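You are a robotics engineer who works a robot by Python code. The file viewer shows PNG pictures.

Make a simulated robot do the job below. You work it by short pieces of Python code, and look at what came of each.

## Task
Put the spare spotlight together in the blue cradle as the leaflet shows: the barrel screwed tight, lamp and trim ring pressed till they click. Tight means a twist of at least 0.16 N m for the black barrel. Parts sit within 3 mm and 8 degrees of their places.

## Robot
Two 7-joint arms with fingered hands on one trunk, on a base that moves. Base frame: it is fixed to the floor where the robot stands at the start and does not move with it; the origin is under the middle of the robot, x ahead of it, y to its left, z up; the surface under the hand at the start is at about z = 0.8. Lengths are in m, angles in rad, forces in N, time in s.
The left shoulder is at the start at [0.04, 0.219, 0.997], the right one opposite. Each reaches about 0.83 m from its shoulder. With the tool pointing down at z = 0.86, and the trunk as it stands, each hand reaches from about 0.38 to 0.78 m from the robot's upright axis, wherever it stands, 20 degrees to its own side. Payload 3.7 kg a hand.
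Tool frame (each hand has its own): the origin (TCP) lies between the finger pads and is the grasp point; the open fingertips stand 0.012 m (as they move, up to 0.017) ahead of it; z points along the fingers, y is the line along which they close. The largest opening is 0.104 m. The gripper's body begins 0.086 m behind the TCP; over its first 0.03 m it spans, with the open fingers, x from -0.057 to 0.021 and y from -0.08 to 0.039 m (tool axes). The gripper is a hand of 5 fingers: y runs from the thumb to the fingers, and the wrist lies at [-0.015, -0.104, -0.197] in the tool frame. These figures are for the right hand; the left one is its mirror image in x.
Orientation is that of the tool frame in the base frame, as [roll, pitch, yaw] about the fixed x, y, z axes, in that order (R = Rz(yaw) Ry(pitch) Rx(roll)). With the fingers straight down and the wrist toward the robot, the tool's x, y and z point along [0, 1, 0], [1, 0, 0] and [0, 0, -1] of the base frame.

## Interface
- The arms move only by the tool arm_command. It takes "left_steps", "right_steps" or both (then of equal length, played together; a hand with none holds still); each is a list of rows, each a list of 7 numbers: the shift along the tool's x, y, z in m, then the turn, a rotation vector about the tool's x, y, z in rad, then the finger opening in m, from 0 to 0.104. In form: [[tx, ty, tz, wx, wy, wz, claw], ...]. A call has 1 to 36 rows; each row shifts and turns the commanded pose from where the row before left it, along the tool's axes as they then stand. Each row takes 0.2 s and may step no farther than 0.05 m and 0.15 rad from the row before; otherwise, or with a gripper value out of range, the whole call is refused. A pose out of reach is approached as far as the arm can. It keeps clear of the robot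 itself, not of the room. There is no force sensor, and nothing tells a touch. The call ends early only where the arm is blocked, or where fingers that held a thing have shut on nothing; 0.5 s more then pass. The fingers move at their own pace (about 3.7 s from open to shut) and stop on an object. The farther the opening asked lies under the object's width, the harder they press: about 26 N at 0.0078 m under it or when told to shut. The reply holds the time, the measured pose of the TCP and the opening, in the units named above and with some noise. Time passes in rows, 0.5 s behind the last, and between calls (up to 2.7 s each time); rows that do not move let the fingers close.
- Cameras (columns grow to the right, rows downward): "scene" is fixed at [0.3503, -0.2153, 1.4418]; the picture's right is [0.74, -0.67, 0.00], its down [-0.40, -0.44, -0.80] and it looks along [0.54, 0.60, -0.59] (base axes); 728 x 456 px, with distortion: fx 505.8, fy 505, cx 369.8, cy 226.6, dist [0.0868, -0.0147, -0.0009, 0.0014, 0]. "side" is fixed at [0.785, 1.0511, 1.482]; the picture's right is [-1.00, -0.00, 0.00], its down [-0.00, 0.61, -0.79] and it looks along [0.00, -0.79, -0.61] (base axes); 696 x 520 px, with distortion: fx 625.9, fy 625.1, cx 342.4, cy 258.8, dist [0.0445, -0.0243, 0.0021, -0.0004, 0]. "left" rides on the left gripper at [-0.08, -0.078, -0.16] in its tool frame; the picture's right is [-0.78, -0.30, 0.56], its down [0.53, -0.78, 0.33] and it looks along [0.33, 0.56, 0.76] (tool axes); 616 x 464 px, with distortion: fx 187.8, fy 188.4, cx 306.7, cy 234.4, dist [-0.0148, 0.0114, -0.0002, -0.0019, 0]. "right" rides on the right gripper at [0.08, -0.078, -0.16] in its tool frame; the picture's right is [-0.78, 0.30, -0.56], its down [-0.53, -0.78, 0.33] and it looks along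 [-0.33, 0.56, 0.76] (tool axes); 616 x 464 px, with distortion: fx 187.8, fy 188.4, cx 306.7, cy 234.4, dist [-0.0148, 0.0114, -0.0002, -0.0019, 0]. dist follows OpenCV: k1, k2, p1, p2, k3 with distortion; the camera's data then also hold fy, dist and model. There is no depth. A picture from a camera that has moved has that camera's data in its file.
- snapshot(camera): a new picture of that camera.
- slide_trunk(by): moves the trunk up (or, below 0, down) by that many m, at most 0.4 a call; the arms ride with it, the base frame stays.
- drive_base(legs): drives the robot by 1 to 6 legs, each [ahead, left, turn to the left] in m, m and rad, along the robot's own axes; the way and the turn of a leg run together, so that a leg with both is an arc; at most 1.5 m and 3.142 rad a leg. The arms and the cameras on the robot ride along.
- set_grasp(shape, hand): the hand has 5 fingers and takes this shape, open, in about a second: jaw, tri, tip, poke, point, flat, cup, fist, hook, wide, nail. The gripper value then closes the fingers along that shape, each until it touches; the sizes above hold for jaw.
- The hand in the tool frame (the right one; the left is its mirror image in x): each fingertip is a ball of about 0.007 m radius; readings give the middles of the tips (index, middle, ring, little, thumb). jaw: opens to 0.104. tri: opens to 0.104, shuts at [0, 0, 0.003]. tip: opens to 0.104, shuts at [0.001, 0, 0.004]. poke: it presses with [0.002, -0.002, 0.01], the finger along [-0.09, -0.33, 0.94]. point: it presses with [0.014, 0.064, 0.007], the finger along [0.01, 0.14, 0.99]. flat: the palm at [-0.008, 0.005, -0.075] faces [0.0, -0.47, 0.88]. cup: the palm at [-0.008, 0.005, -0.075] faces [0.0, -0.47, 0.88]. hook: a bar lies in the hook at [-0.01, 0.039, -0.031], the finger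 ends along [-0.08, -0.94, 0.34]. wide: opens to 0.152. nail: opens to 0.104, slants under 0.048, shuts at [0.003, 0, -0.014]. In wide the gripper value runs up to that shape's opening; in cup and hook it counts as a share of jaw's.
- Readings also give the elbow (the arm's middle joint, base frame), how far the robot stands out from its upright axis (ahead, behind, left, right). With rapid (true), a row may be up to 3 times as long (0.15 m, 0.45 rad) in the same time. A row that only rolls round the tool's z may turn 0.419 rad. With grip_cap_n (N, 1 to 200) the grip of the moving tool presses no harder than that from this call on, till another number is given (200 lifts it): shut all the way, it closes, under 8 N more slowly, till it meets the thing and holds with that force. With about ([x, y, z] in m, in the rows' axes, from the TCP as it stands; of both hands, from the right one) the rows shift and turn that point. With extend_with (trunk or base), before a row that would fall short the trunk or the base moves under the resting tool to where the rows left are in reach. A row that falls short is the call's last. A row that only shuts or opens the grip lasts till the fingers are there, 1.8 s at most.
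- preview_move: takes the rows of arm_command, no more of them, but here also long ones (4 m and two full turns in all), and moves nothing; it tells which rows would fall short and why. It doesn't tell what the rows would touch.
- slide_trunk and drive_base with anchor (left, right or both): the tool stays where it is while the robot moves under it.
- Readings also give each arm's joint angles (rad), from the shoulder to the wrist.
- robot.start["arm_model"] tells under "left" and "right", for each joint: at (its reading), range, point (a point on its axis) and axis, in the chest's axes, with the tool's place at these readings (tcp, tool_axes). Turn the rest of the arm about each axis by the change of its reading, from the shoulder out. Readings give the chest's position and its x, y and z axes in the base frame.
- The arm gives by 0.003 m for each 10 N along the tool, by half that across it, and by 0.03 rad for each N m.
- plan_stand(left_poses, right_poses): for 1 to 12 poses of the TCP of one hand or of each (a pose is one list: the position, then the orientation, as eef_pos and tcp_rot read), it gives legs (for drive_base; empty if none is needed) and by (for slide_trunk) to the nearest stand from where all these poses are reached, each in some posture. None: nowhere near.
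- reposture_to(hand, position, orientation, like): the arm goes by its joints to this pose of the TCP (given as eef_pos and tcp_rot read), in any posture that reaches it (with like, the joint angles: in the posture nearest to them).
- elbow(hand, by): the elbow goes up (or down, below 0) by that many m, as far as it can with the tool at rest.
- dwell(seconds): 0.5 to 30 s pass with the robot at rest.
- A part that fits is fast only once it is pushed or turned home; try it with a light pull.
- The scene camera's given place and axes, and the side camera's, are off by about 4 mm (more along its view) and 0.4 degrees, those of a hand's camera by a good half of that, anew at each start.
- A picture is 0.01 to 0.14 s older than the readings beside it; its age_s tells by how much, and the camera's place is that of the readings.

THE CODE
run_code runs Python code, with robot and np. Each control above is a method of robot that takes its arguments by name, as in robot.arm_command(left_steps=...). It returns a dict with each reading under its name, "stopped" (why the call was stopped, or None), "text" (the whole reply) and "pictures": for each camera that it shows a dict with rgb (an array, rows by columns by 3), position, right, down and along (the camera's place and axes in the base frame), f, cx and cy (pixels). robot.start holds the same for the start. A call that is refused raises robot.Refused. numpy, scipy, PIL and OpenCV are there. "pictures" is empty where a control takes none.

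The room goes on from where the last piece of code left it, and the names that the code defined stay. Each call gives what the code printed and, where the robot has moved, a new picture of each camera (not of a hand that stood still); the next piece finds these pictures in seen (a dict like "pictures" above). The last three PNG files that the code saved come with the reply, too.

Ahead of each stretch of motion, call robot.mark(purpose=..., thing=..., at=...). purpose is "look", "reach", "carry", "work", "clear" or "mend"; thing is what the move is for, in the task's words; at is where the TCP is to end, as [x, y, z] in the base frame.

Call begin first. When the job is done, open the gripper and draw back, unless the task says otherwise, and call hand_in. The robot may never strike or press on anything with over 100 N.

Request:
begin()

```text
The code runs in /workdir/runs/start0.
time_s: 0.0
left_eef_pos: [0.4921, 0.2185, 1.005]
left_tcp_rot: [-3.14, 0.0, 1.57]
left_gripper_width: 0.1036
left_shape: jaw
left_fingertips: [[-0.005, 0.0579, 0.003], [0.0111, 0.0582, 0.0042], [0.0278, 0.0603, -0.0005], [0.0437, 0.0564, -0.0188], [-0.0005, -0.0592, 0.0018]]
left_joint angles: [1.477, 0.684, -0.686, 1.834, 1.08, -2.012, 0.784]
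left_elbow: [0.2943, 0.4101, 0.9907]
right_eef_pos: [0.5357, -0.2467, 1.0555]
right_tcp_rot: [-3.14, -0.001, 1.571]
right_gripper_width: 0.1038
right_shape: jaw
right_fingertips: [[0.0058, 0.0575, 0.0029], [-0.0111, 0.0587, 0.0033], [-0.028, 0.0591, -0.0004], [-0.0427, 0.0566, -0.0189], [-0.0001, -0.0594, 0.0021]]
right_joint angles: [1.597, 0.6, -0.651, 1.525, 0.986, -2.012, 0.552]
right_elbow: [0.3075, -0.3896, 1.0194]
trunk travel left (down, up): [-0.234, 0.238]
robot x, y, heading: [-0.0021, -0.0031, -0.005]
stands out: [0.612, 0.424, 0.489, 0.467]
chest position: [0.002, 0.0014, 0.9955]
chest axes: [[1.0, 0.0, -0.0019], [0.0, 1.0, 0.0], [0.0019, 0.0, 1.0]]
at 0 s; pictures: scene, right, left, side
```

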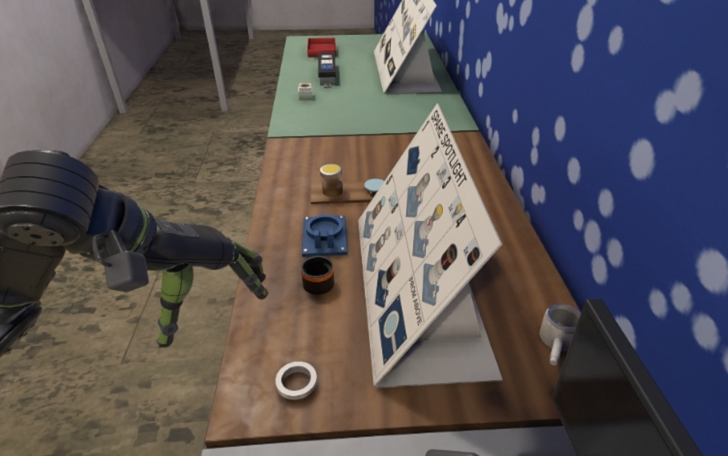

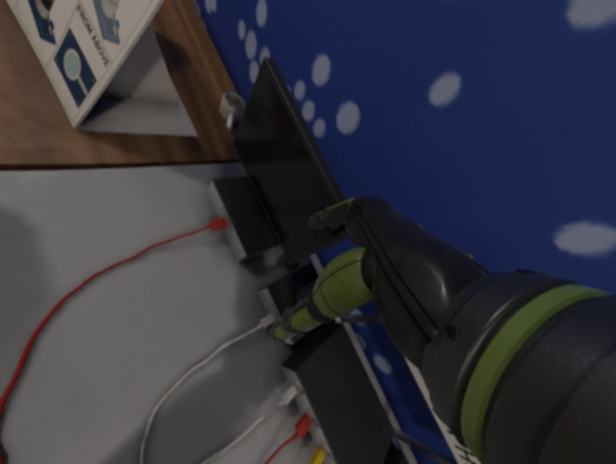

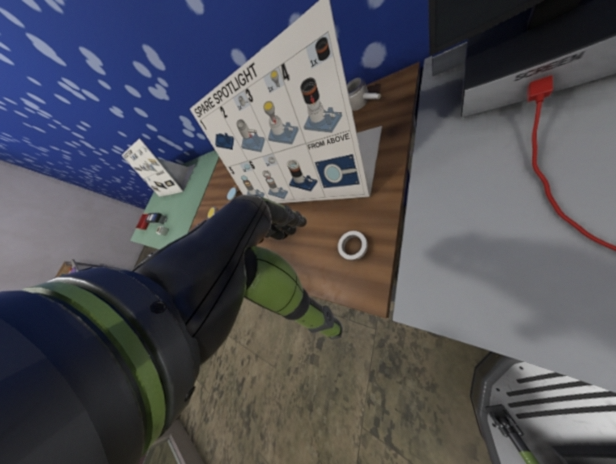

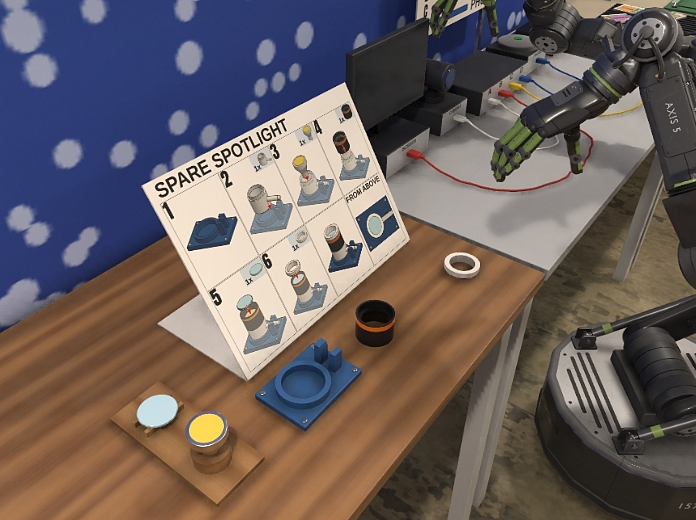

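```python
from PIL import Image
import cv2
print(robot.start.keys())
P=robot.start['pictures']
for k,v in P.items():
    print(k,{a:(b if a!='rgb' else b.shape) for a,b in v.items()})
def crop(rgb,box,s,name):
    im=Image.fromarray(rgb).crop(box); im=im.resize((im.width*s,im.height*s),Image.BICUBIC); im.save(name)
crop(P['side']['rgb'],(130,70,430,390),4,'a.png')
crop(P['left']['rgb'],(180,0,400,220),5,'b.png')
crop(P['scene']['rgb'],(260,90,520,420),4,'c.png')
print(robot.start['arm_model'])
```

```text
dict_keys(['stopped', 'text', 'time_s', 'left_eef_pos', 'left_tcp_rot', 'left_gripper_width', 'left_shape', 'left_fingertips', 'left_joint angles', 'left_elbow', 'right_eef_pos', 'right_tcp_rot', 'right_gripper_width', 'right_shape', 'right_fingertips', 'right_joint angles', 'right_elbow', 'trunk travel left (down, up)', 'robot x, y, heading', 'stands out', 'chest position', 'chest axes', 'pictures', 'arm_model'])
scene {'position': array([ 0.3503, -0.2153,  1.4418]), 'right': array([ 0.7409, -0.6716,  0.    ]), 'down': array([-0.3994, -0.4407, -0.8039]), 'along': array([ 0.5399,  0.5956, -0.5948]), 'f': 505.8, 'cx': 369.8, 'cy': 226.6, 'fy': 505.0, 'dist': array([ 0.0868, -0.0147, -0.0009,  0.0014,  0.    ]), 'model': 'radial', 'age_s': 0.11, 'rgb': (456, 728, 3)}
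right {'position': array([ 0.4582, -0.1656,  1.2152]), 'right': array([ 0.2965, -0.7766,  0.5559]), 'down': array([-0.7781, -0.5339, -0.331 ]), 'along': array([ 0.5538, -0.3344, -0.7626]), 'f': 187.8, 'cx': 306.7, 'cy': 234.4, 'fy': 188.4, 'dist': array([-0.0148,  0.0114, -0.0002, -0.0019,  0.    ]), 'model': 'radial', 'age_s': 0.025, 'rgb': (464, 616, 3)}
left {'position': array([0.4142, 0.1375, 1.1648]), 'right': array([-0.296 , -0.7763, -0.5566]), 'down': array([-0.7777,  0.5342, -0.3315]), 'along': array([ 0.5547,  0.3348, -0.7618]), 'f': 187.8, 'cx': 306.7, 'cy': 234.4, 'fy': 188.4, 'dist': array([-0.0148,  0.0114, -0.0002, -0.0019,  0.    ]), 'model': 'radial', 'age_s': 0.029, 'rgb': (464, 616, 3)}
side {'position': array([0.785 , 1.0511, 1.482 ]), 'right': array([-1.   , -0.003,  0.   ]), 'down': array([-0.0018,  0.6126, -0.7904]), 'along': array([ 0.0024, -0.7904, -0.6126]), 'f': 625.9, 'cx': 342.4, 'cy': 258.8, 'fy': 625.1, 'dist': array([ 0.0445, -0.0243,  0.0021, -0.0004,  0.    ]), 'model': 'radial', 'age_s': 0.107, 'rgb': (520, 696, 3)}
{'left': {'at': [1.47707, 0.68365, -0.68626, 1.83434, 1.07966, -2.01184, 0.78435], 'range': [[-1.15192, 2.96706], [-0.40143, 2.56563], [-2.56563, 2.56563], [0.03491, 2.51327], [-2.86234, 2.86234], [-2.00713, 2.00713], [-3.00197, 3.00197]], 'point': [[0.0381, 0.1506, 0.0007], [0.0381, 0.2191, 0.0007], [0.1115, 0.2792, -0.0061], [0.2923, 0.4097, -0.0072], [0.3333, 0.3594, 0.0633], [0.3835, 0.2323, 0.208], [0.4168, 0.2322, 0.1642]], 'axis': [[0.0, -1.0, 0.0], [0.0917, 0.0, 0.9958], [-0.772, -0.6316, 0.0711], [0.4285, -0.5998, -0.6758], [-0.2522, 0.6388, -0.7268], [-0.563, -0.7078, -0.4267], [-0.604, 0.0, 0.797]], 'slides': [False, False, False, False, False, False, False], 'tcp': [0.4885, 0.2172, 0.0111], 'tool_axes': [[0.0001,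 1.0, 0.0], [1.0, -0.0001, 0.0028], [0.0028, 0.0, -1.0]]}, 'right': {'at': [1.59767, 0.60109, -0.65014, 1.52559, 0.98629, -2.01219, 0.55065], 'range': [[-1.15192, 2.96706], [-0.40143, 2.56563], [-2.56563, 2.56563], [0.03491, 2.51327], [-2.86234, 2.86234], [-2.00713, 2.00713], [-3.00197, 3.00197]], 'point': [[0.0381, -0.1506, 0.0007], [0.0381, -0.2191, 0.0007], [0.1165, -0.273, 0.0029], [0.306, -0.3886, 0.0243], [0.3555, -0.356, 0.0995], [0.4264, -0.2618, 0.26], [0.4597, -0.2618, 0.2161]], 'axis': [[0.0, -1.0, 0.0], [0.0288, 0.0, -0.9996], [0.8244, -0.5656, 0.0237], [-0.4674, -0.6565, 0.5921], [0.3563, 0.4731, 0.8058], [0.4169, -0.8522, 0.3161], [0.6039, -0.0002, -0.797]], 'slides': [False, False, False, False, False, False, False], 'tcp': [0.5314, -0.2468, 0.063], 'tool_axes': [[0.0002, 1.0, 0.0], [1.0, -0.0002, 0.0026], [0.0026, 0.0, -1.0]]}}
at 0 s; pictures: a.png, b.png, c.png
```

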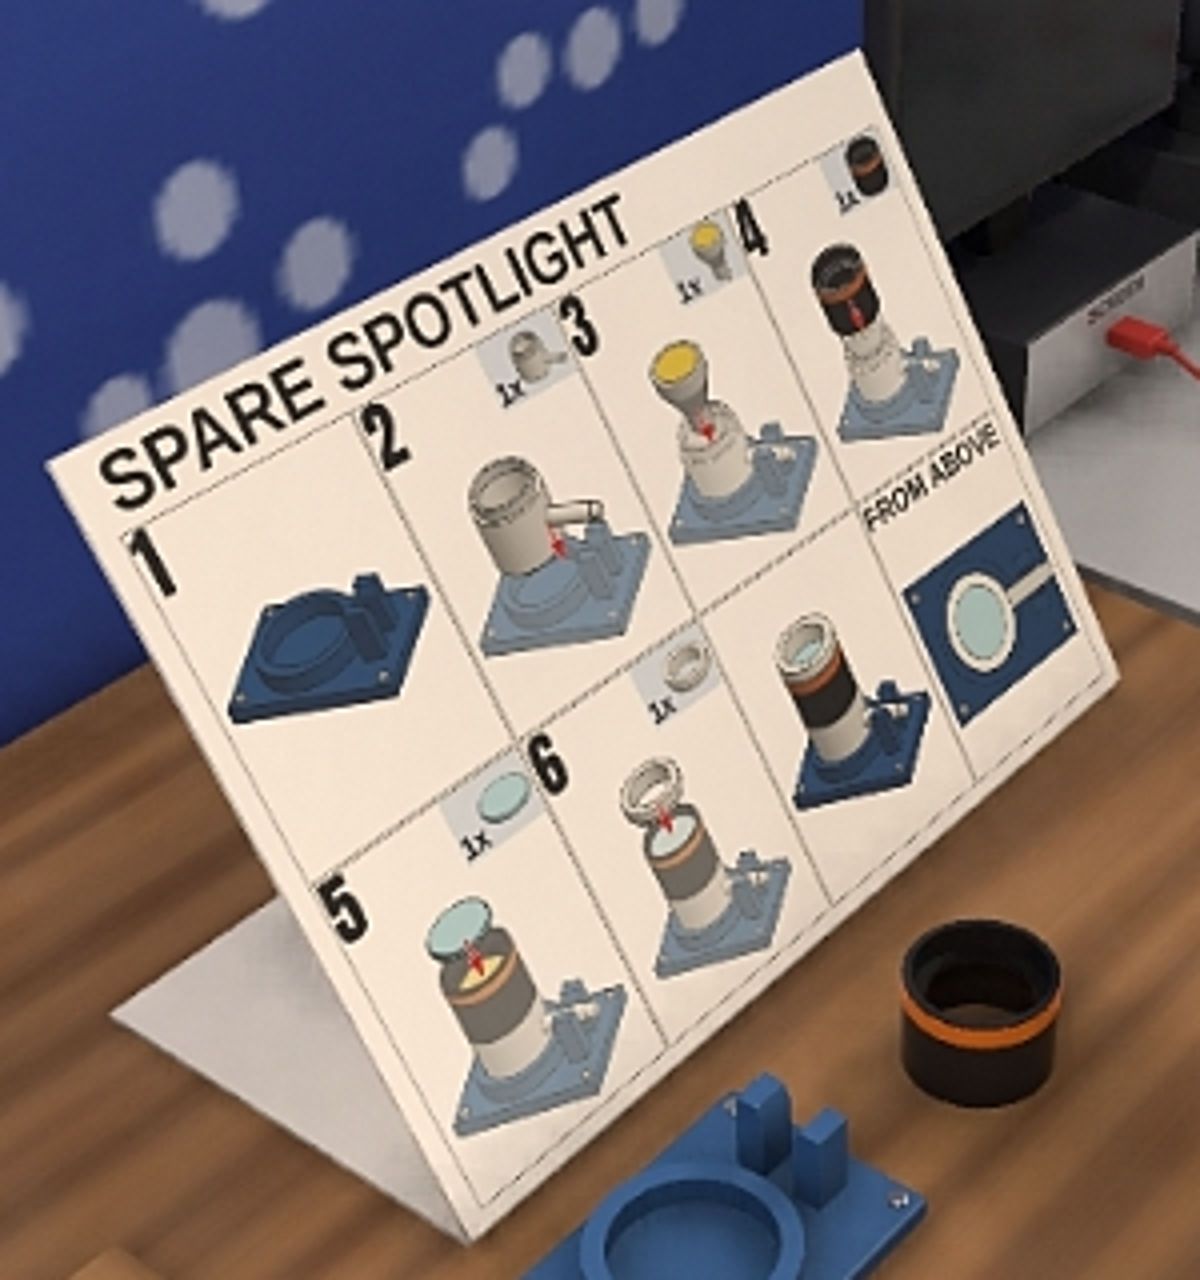

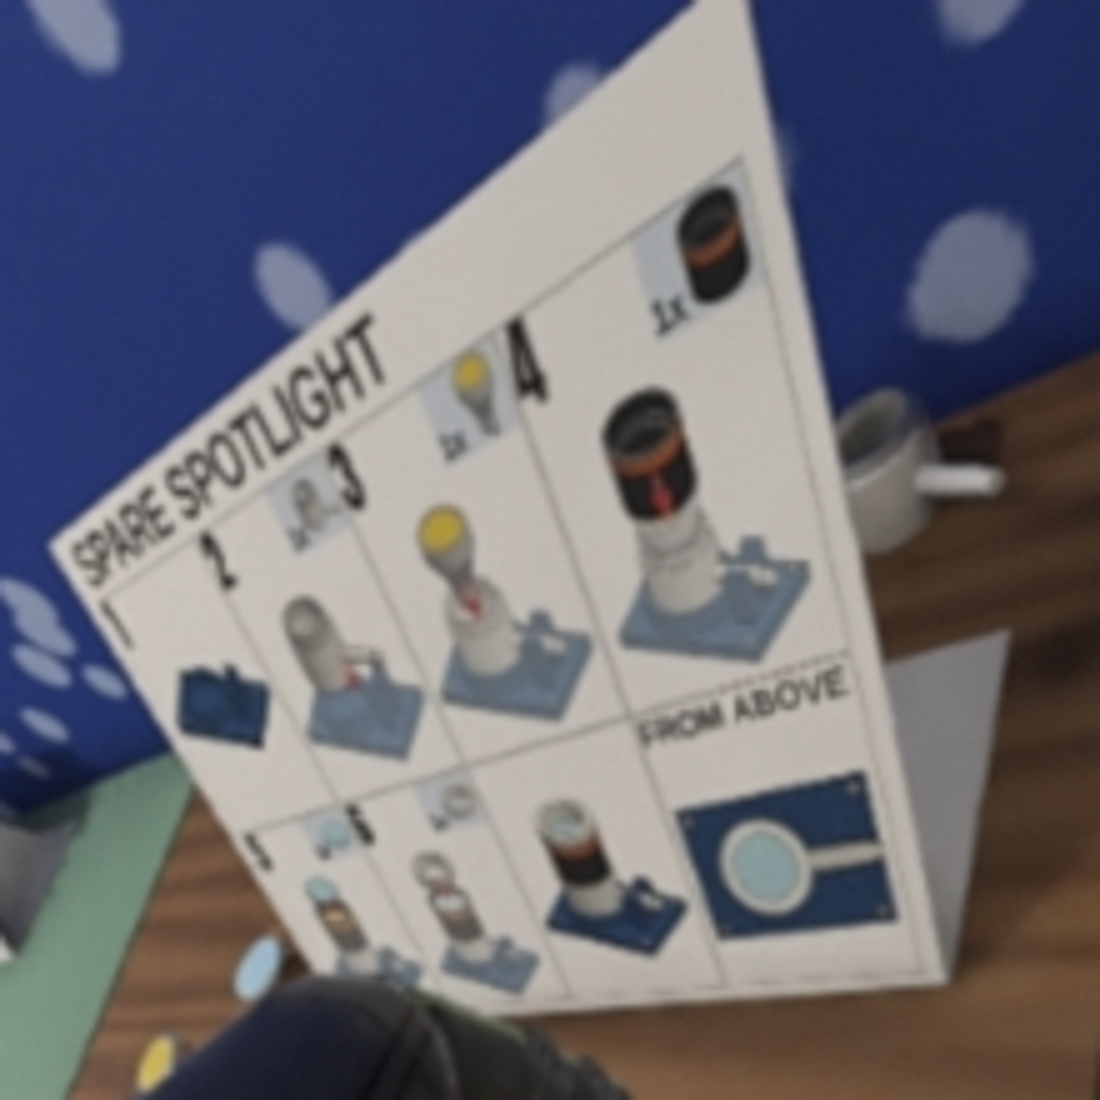

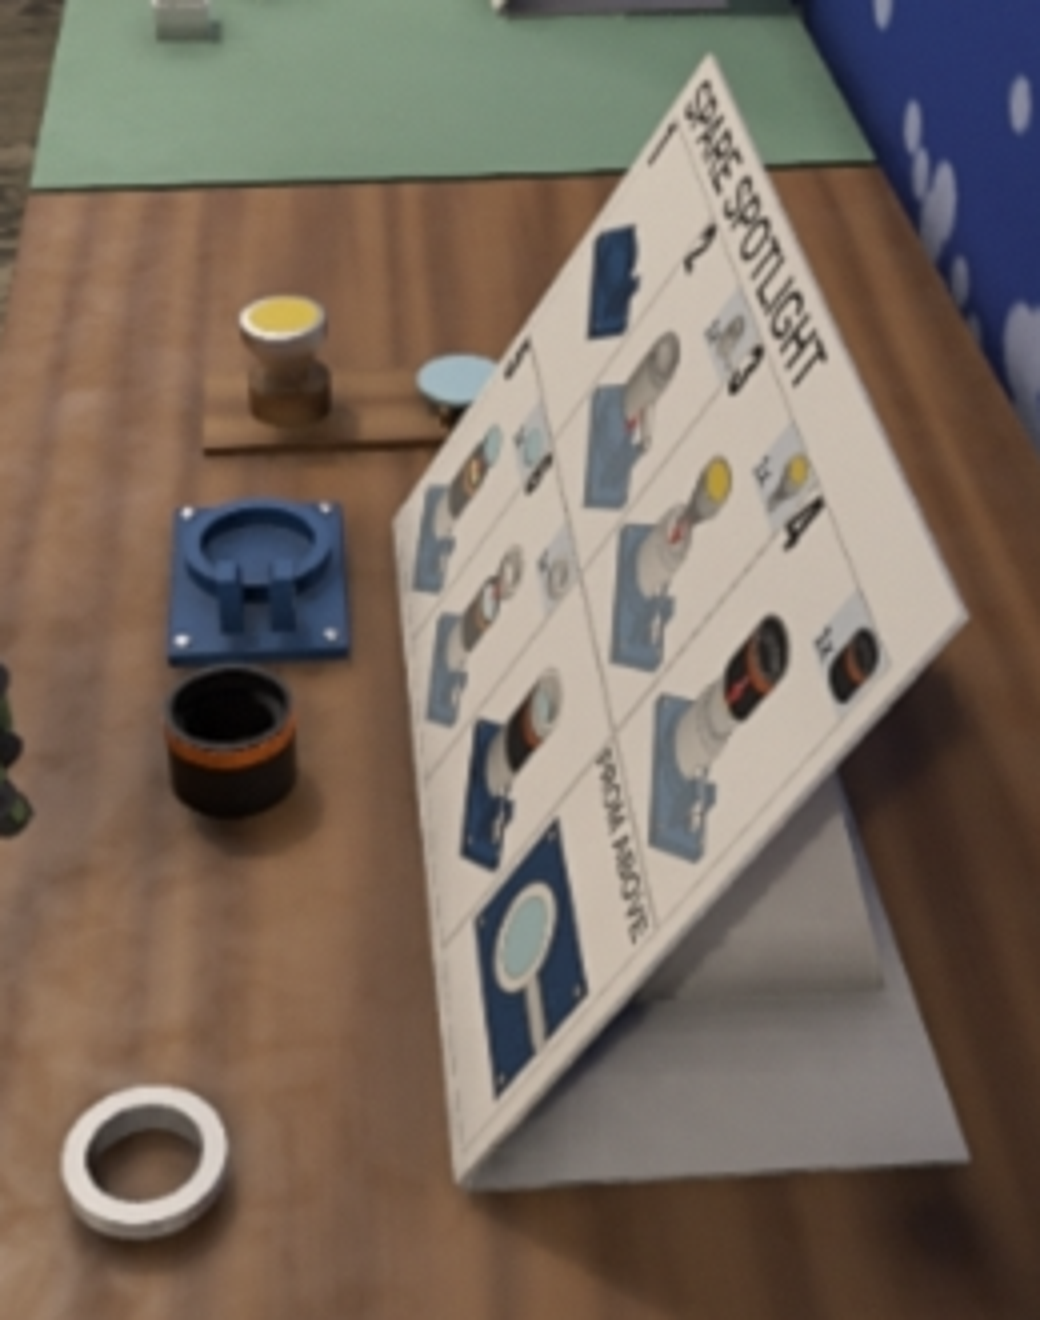

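```python
from scipy.spatial.transform import Rotation as Rot
from scipy.optimize import least_squares
np.set_printoptions(precision=4,suppress=True,linewidth=160)
def avg(cam,n=8):
    acc=[];
    for i in range(n):
        r=robot.snapshot(camera=cam); c=r['pictures'][cam]; acc.append(c['rgb'].astype(float))
    c=dict(c); c['rgb']=np.clip(np.mean(acc,0)+.5,0,255).astype(np.uint8); c['rd']={k:v for k,v in r.items() if k!='pictures'}; return c
def Kof(c): return np.array([[c['f'],0,c['cx']],[0,c['fy'],c['cy']],[0,0,1.]])
def Rof(c):
    M=np.array([c['right'],c['down'],c['along']]); u,s,vt=np.linalg.svd(M); return u@vt
def ray(c,uv):
    p=cv2.undistortPointsIter(np.array(uv,float).reshape(-1,1,2),Kof(c),np.array(c['dist']),None,None,(3,100,1e-9)).reshape(-1,2)
    d=np.c_[p,np.ones(len(p))]@Rof(c); d/=np.linalg.norm(d,axis=1)[:,None]
    return d[0] if np.ndim(uv)==1 else d
def proj(c,X):
    X=np.array(X,float); Y=(X.reshape(-1,3)-c['position'])@Rof(c).T
    p=cv2.projectPoints(Y,np.zeros(3),np.zeros(3),Kof(c),np.array(c['dist']))[0].reshape(-1,2)
    return p[0] if X.ndim==1 else p
def onz(c,uv,z):
    d=ray(c,uv); t=(z-c['position'][2])/d[...,2]; return c['position']+d*np.asarray(t)[...,None]
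def tri(*obs):
    A=np.zeros((3,3));b=np.zeros(3)
    for c,uv in obs:
        d=ray(c,uv);M=np.eye(3)-np.outer(d,d);A+=M;b+=M@c['position']
    X=np.linalg.solve(A,b)
    return X,[np.round(proj(c,X)-uv,1) for c,uv in obs]
from PIL import ImageDraw
def view(c,box,s,name,pts=None,curves=None,gam=1.0,grid=True):
    x0,y0,x1,y1=[int(b) for b in box]
    rgb=(255*(c['rgb']/255.)**gam).astype(np.uint8)
    im=Image.fromarray(rgb).crop((x0,y0,x1,y1)); im=im.resize((im.width*s,im.height*s),Image.BICUBIC)
    d=ImageDraw.Draw(im)
    T=lambda p:((p[0]-x0+.5)*s-.5,(p[1]-y0+.5)*s-.5)
    if grid:
        st=10 if s>=5 else (20 if s>=3 else 50)
        for x in range((x0//st+1)*st,x1,st):
            X=T((x,0))[0]; d.line([(X,0),(X,8)],fill=(255,255,0)); d.text((X+2,8),str(x),fill=(255,255,0))
        for y in range((y0//st+1)*st,y1,st):
            Y=T((0,y))[1]; d.line([(0,Y),(8,Y)],fill=(255,255,0)); d.text((10,Y-5),str(y),fill=(255,255,0))
    if pts is not None:
        for p in pts:
            X,Y=T(p); d.ellipse([X-2,Y-2,X+2,Y+2],fill=(255,0,0))
    if curves is not None:
        cols=[(0,255,0),(255,0,255),(0,255,255),(255,0,0),(255,255,0)]
        for i,cu in enumerate(curves):
            for p in proj(c,cu):
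                X,Y=T(p); d.ellipse([X-1,Y-1,X+1,Y+1],fill=cols[i%5])
    if name: im.save(name)
    return im
def circ(c,r,n=60):
    a=np.linspace(0,2*np.pi,n,endpoint=False); return np.c_[c[0]+r*np.cos(a),c[1]+r*np.sin(a),np.full(n,c[2])]
S0=avg('scene');D0=avg('side');L0=avg('left');R0=avg('right')
print(S0['rd']['time_s'], S0['rd'].keys())
view(D0,(245,290,405,440),8,'a.png')
view(S0,(290,205,360,300),12,'b.png')
view(D0,(100,370,280,510),7,'c.png')
```

```text
Traceback (most recent call last):
  File "code2", line 55, in <module>
    print(S0['rd']['time_s'], S0['rd'].keys())
          ~~~~~~~~^^^^^^^^^^
KeyError: 'time_s'
at 0 s; pictures: none, as the robot has not moved
```

```python
print(S0['rd'])
view(D0,(245,290,405,440),8,'a.png')
view(S0,(290,205,360,300),12,'b.png')
view(D0,(100,370,280,510),7,'c.png')
```

```text
{'stopped': None, 'text': 'taken', 'taken': ''}
at 0 s; pictures: a.png, b.png, c.png
```

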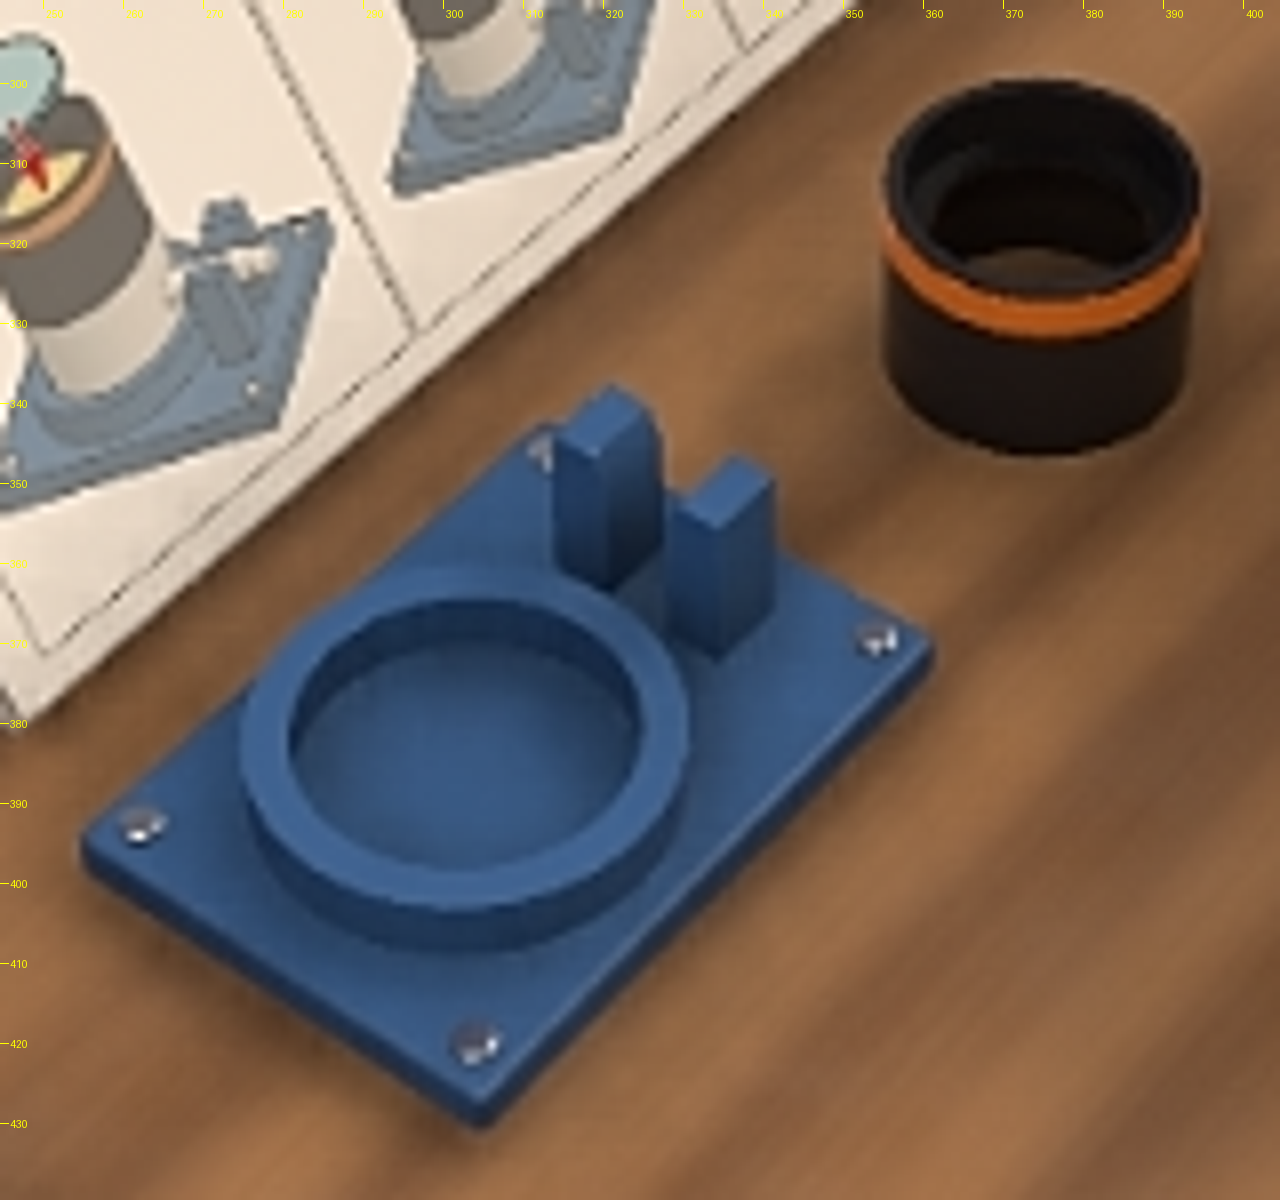

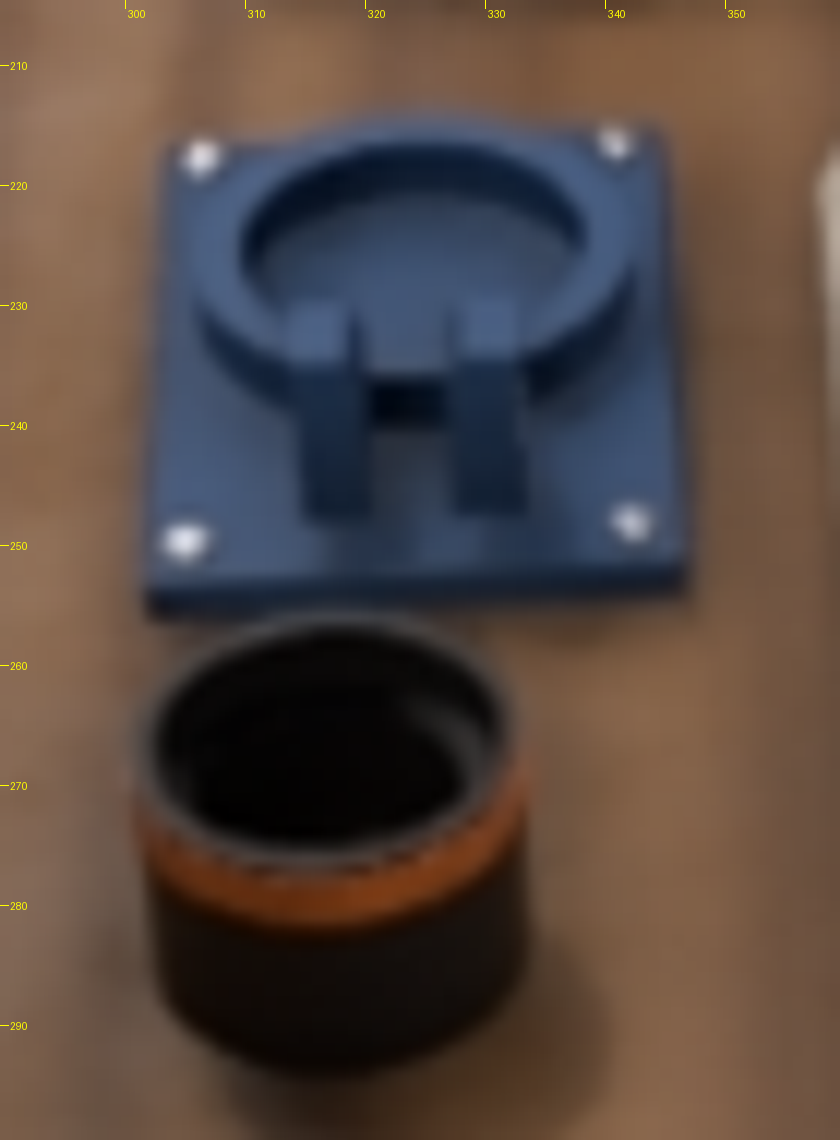

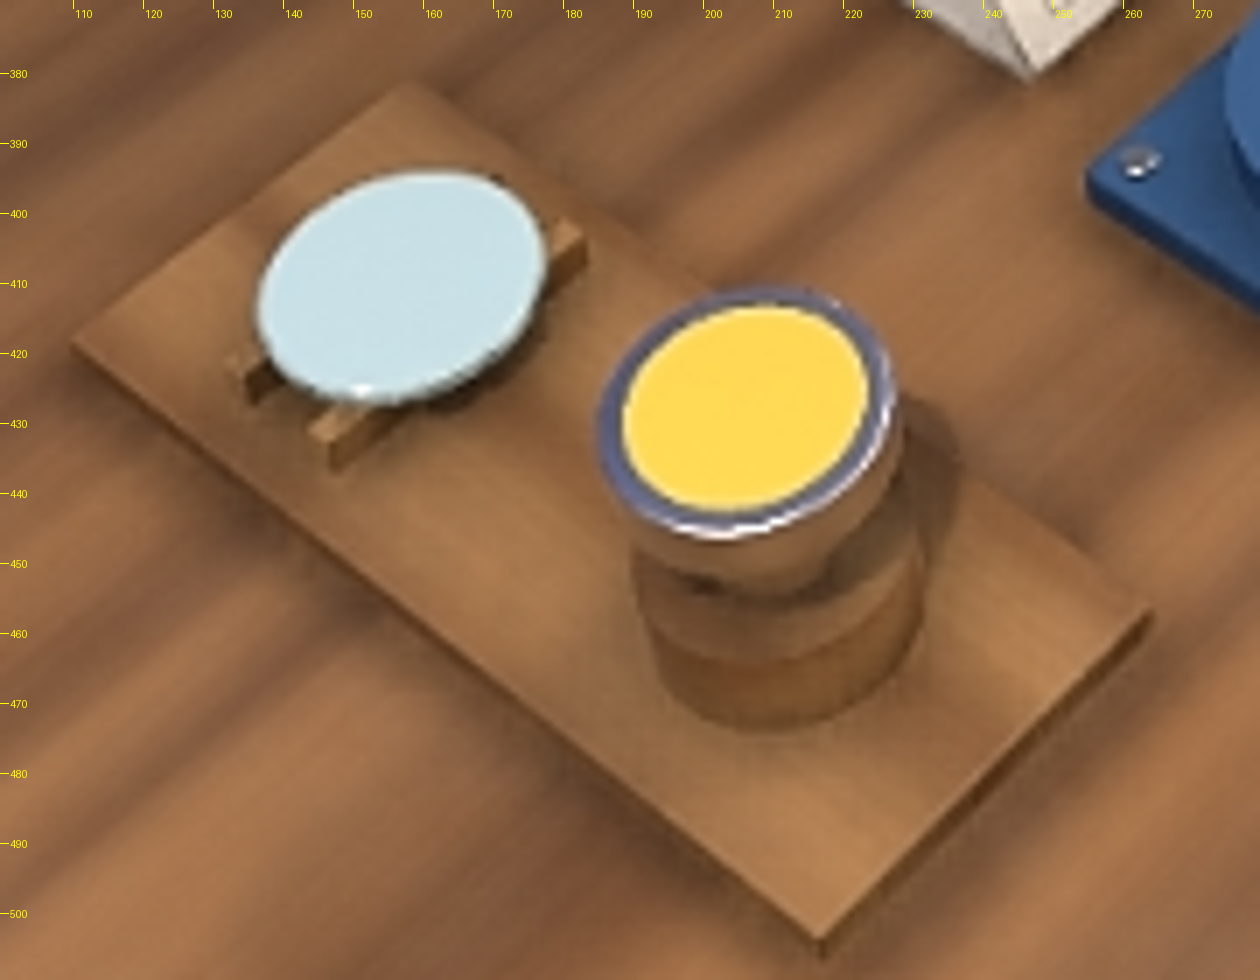

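```python
view(S0,(525,290,615,380),12,'a.png',gam=0.7)
view(S0,(300,155,400,215),12,'b.png')
a=view(S0,(268,352,328,412),10,None);b=view(D0,(432,236,492,296),10,None);c=view(L0,(323,215,383,275),10,None);d=view(L0,(335,62,395,122),10,None,gam=.7)
def tile(ims,name,nc=2):
    w=max(i.width for i in ims);h=max(i.height for i in ims);nr=(len(ims)+nc-1)//nc
    o=Image.new('RGB',(w*nc,h*nr))
    for k,i in enumerate(ims): o.paste(i,((k%nc)*w,(k//nc)*h))
    o.save(name)
tile([a,b,c,d],'c.png')
```

```text
at 0 s; pictures: a.png, b.png, c.png
```

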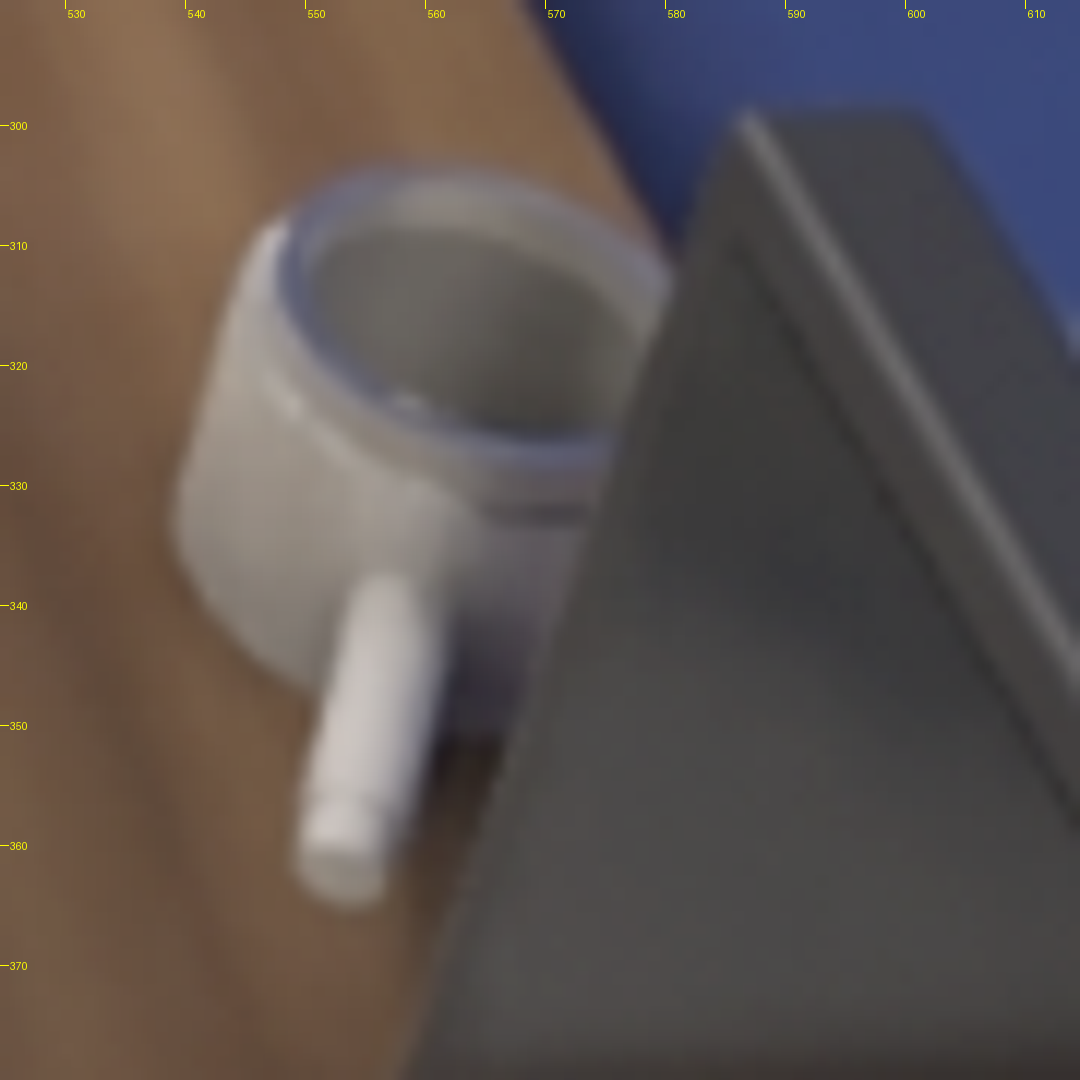

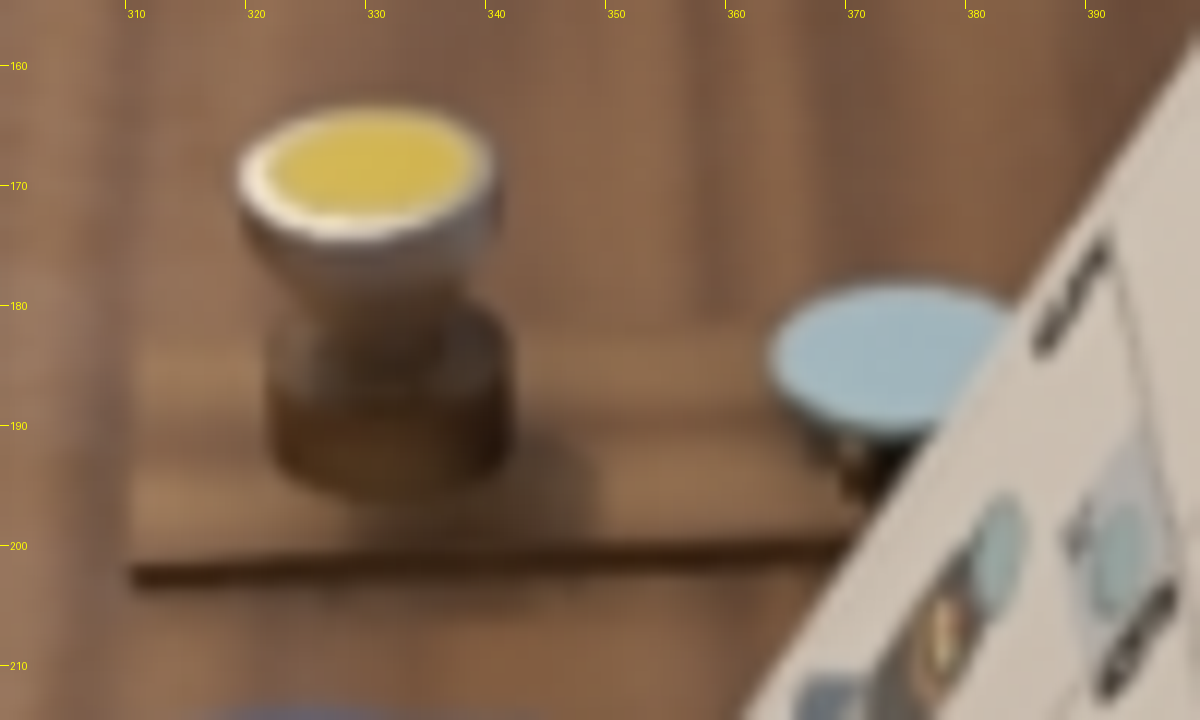

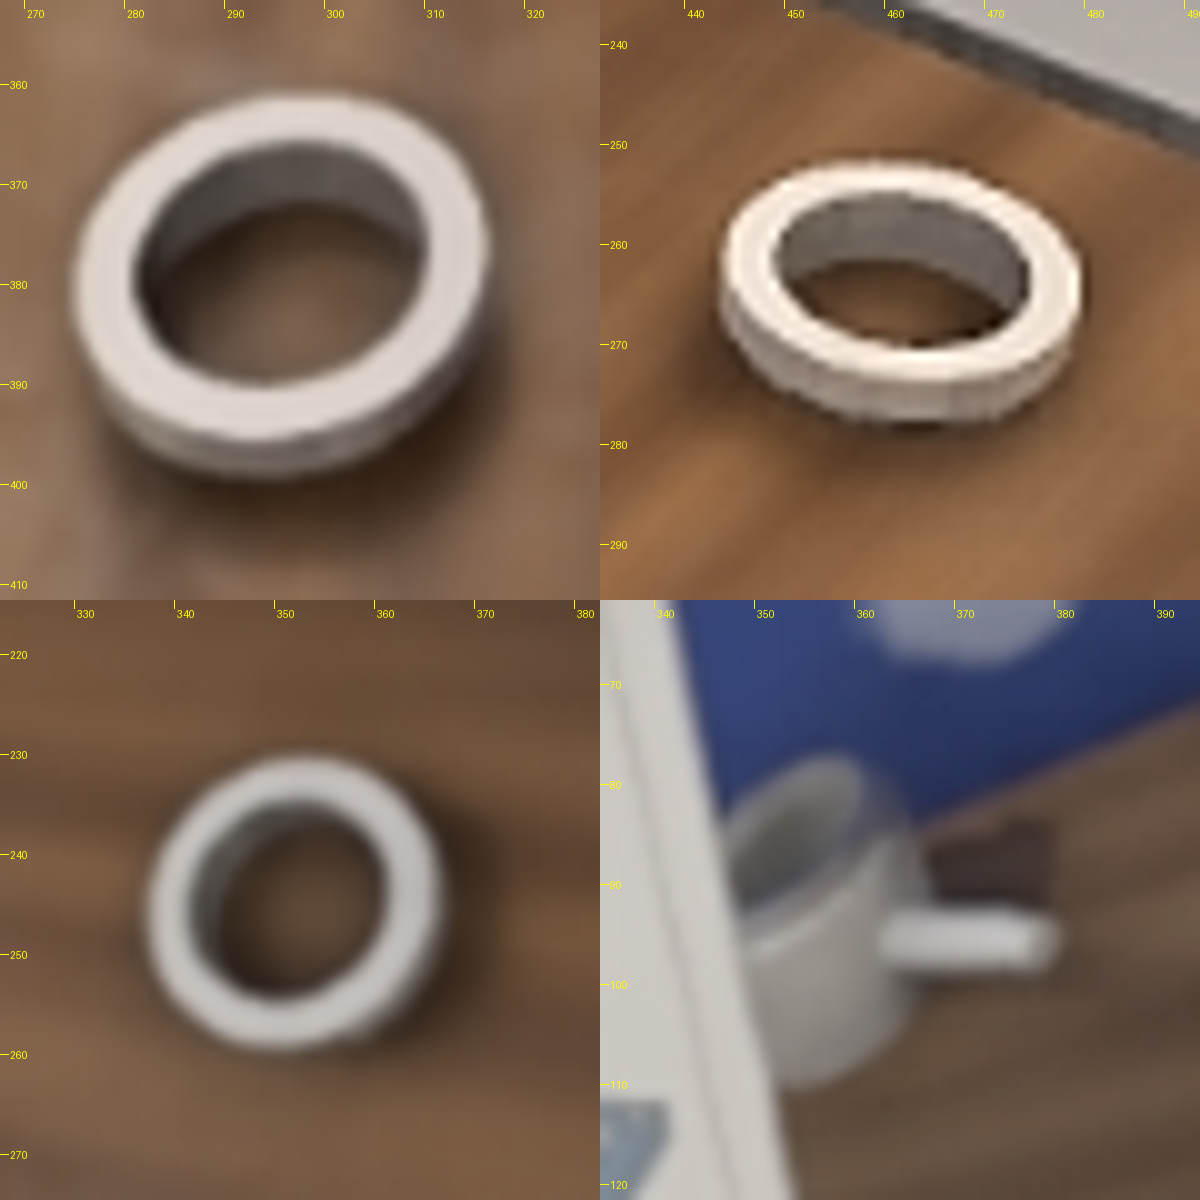

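```python
obs={
'lTL':[(D0,(141.6,185.1)),(S0,(437.6,103.4)),(L0,(189.6,108.6))],
'lTR':[(D0,(344.6,81.6)),(S0,(501.6,243.9))],
'lBR':[(D0,(409.6,239.6)),(S0,(374.1,386.4)),(L0,(369.2,196))],
'lBL':[(D0,(247.1,380.4)),(S0,(357.9,220.1))],
's1':[(D0,(304,420)),(S0,(306.3,217.7))],
's2':[(D0,(262.3,392.8)),(S0,(340.8,216.5))],
's3':[(D0,(354.3,369.5)),(S0,(305,249.5))],
's4':[(D0,(313,346)),(S0,(342.2,248))],
'ring':[(D0,(461.8,262.5)),(S0,(295.7,378.2)),(L0,(352,244.6))],
'lamp':[(D0,(206,427.8)),(S0,(330.4,168.2))],
'lens':[(D0,(156.9,410.3)),(S0,(374.8,184.3))],
'barrel':[(D0,(375,313)),(S0,(316.7,266.3))],
'stemtip':[(S0,(553,362.3)),(L0,(379,95.5))],
'monTL':[(S0,(587,299)),(D0,(346,55)),(R0,(266,59))],
'tabc':[(S0,(205,444)),(D0,(546,275)),(L0,(388,318))],
}
for k,o in obs.items(): print(k,*tri(*o))
view(R0,(190,40,350,200),7,'a.png',gam=.6)
view(S0,(0,0,728,456),2,'b.png',gam=.8)
view(D0,(0,0,696,520),2,'c.png',gam=.8)
```

```text
lTL [1.0418 0.3644 1.067 ] [array([-0. ,  0.5]), array([-1.2, -1.3]), array([ 1.2, -0.4])]
lTR [0.7833 0.029  1.0685] [array([0.6, 0.6]), array([ 0.9, -0.8])]
lBR [0.6648 0.1232 0.8073] [array([-0. ,  0.2]), array([-0.4,  0.1]), array([ 0. , -0.4])]
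lBL [0.9226 0.4565 0.8052] [array([-1.1, -0.7]), array([-0.7,  0.5])]
s1 [0.8392 0.5298 0.8124] [array([-1.9, -1. ]), array([-1.1,  0.6])]
s2 [0.898  0.4843 0.8118] [array([-1.3, -0.8]), array([-0.8,  0.5])]
s3 [0.7724 0.4433 0.8135] [array([-1.7, -0.8]), array([-1.2,  0.6])]
s4 [0.8314 0.398  0.8132] [array([-0.7, -0.4]), array([-0.5,  0.3])]
ring [0.5828 0.2044 0.8182] [array([-0.1,  0. ]), array([-0.7,  0.8]), array([-0.4, -0.6])]
lamp [0.9507 0.5831 0.8675] [array([-2.2, -1.4]), array([-1.1,  0.8])]
lens [1.0309 0.5206 0.821 ] [array([-1.3, -0.9]), array([-0.7,  0.5])]
barrel [0.7399 0.3588 0.8437] [array([-1.1, -0.5]), array([-0.9,  0.5])]
stemtip [ 0.8849 -0.0312  0.8246] [array([ 0.1, -0.6]), array([0.3, 0.2])]
monTL [ 0.777  -0.0818  1.0683] [array([ 2. , -3.9]), array([2.6, 3.7]), array([ 2.8, -0.7])]
tabc [0.44   0.2133 0.7996] [array([-1.9,  1.9]), array([-1.3, -0.5]), array([-1.1, -0.3])]
at 0 s; pictures: a.png, b.png, c.png
```

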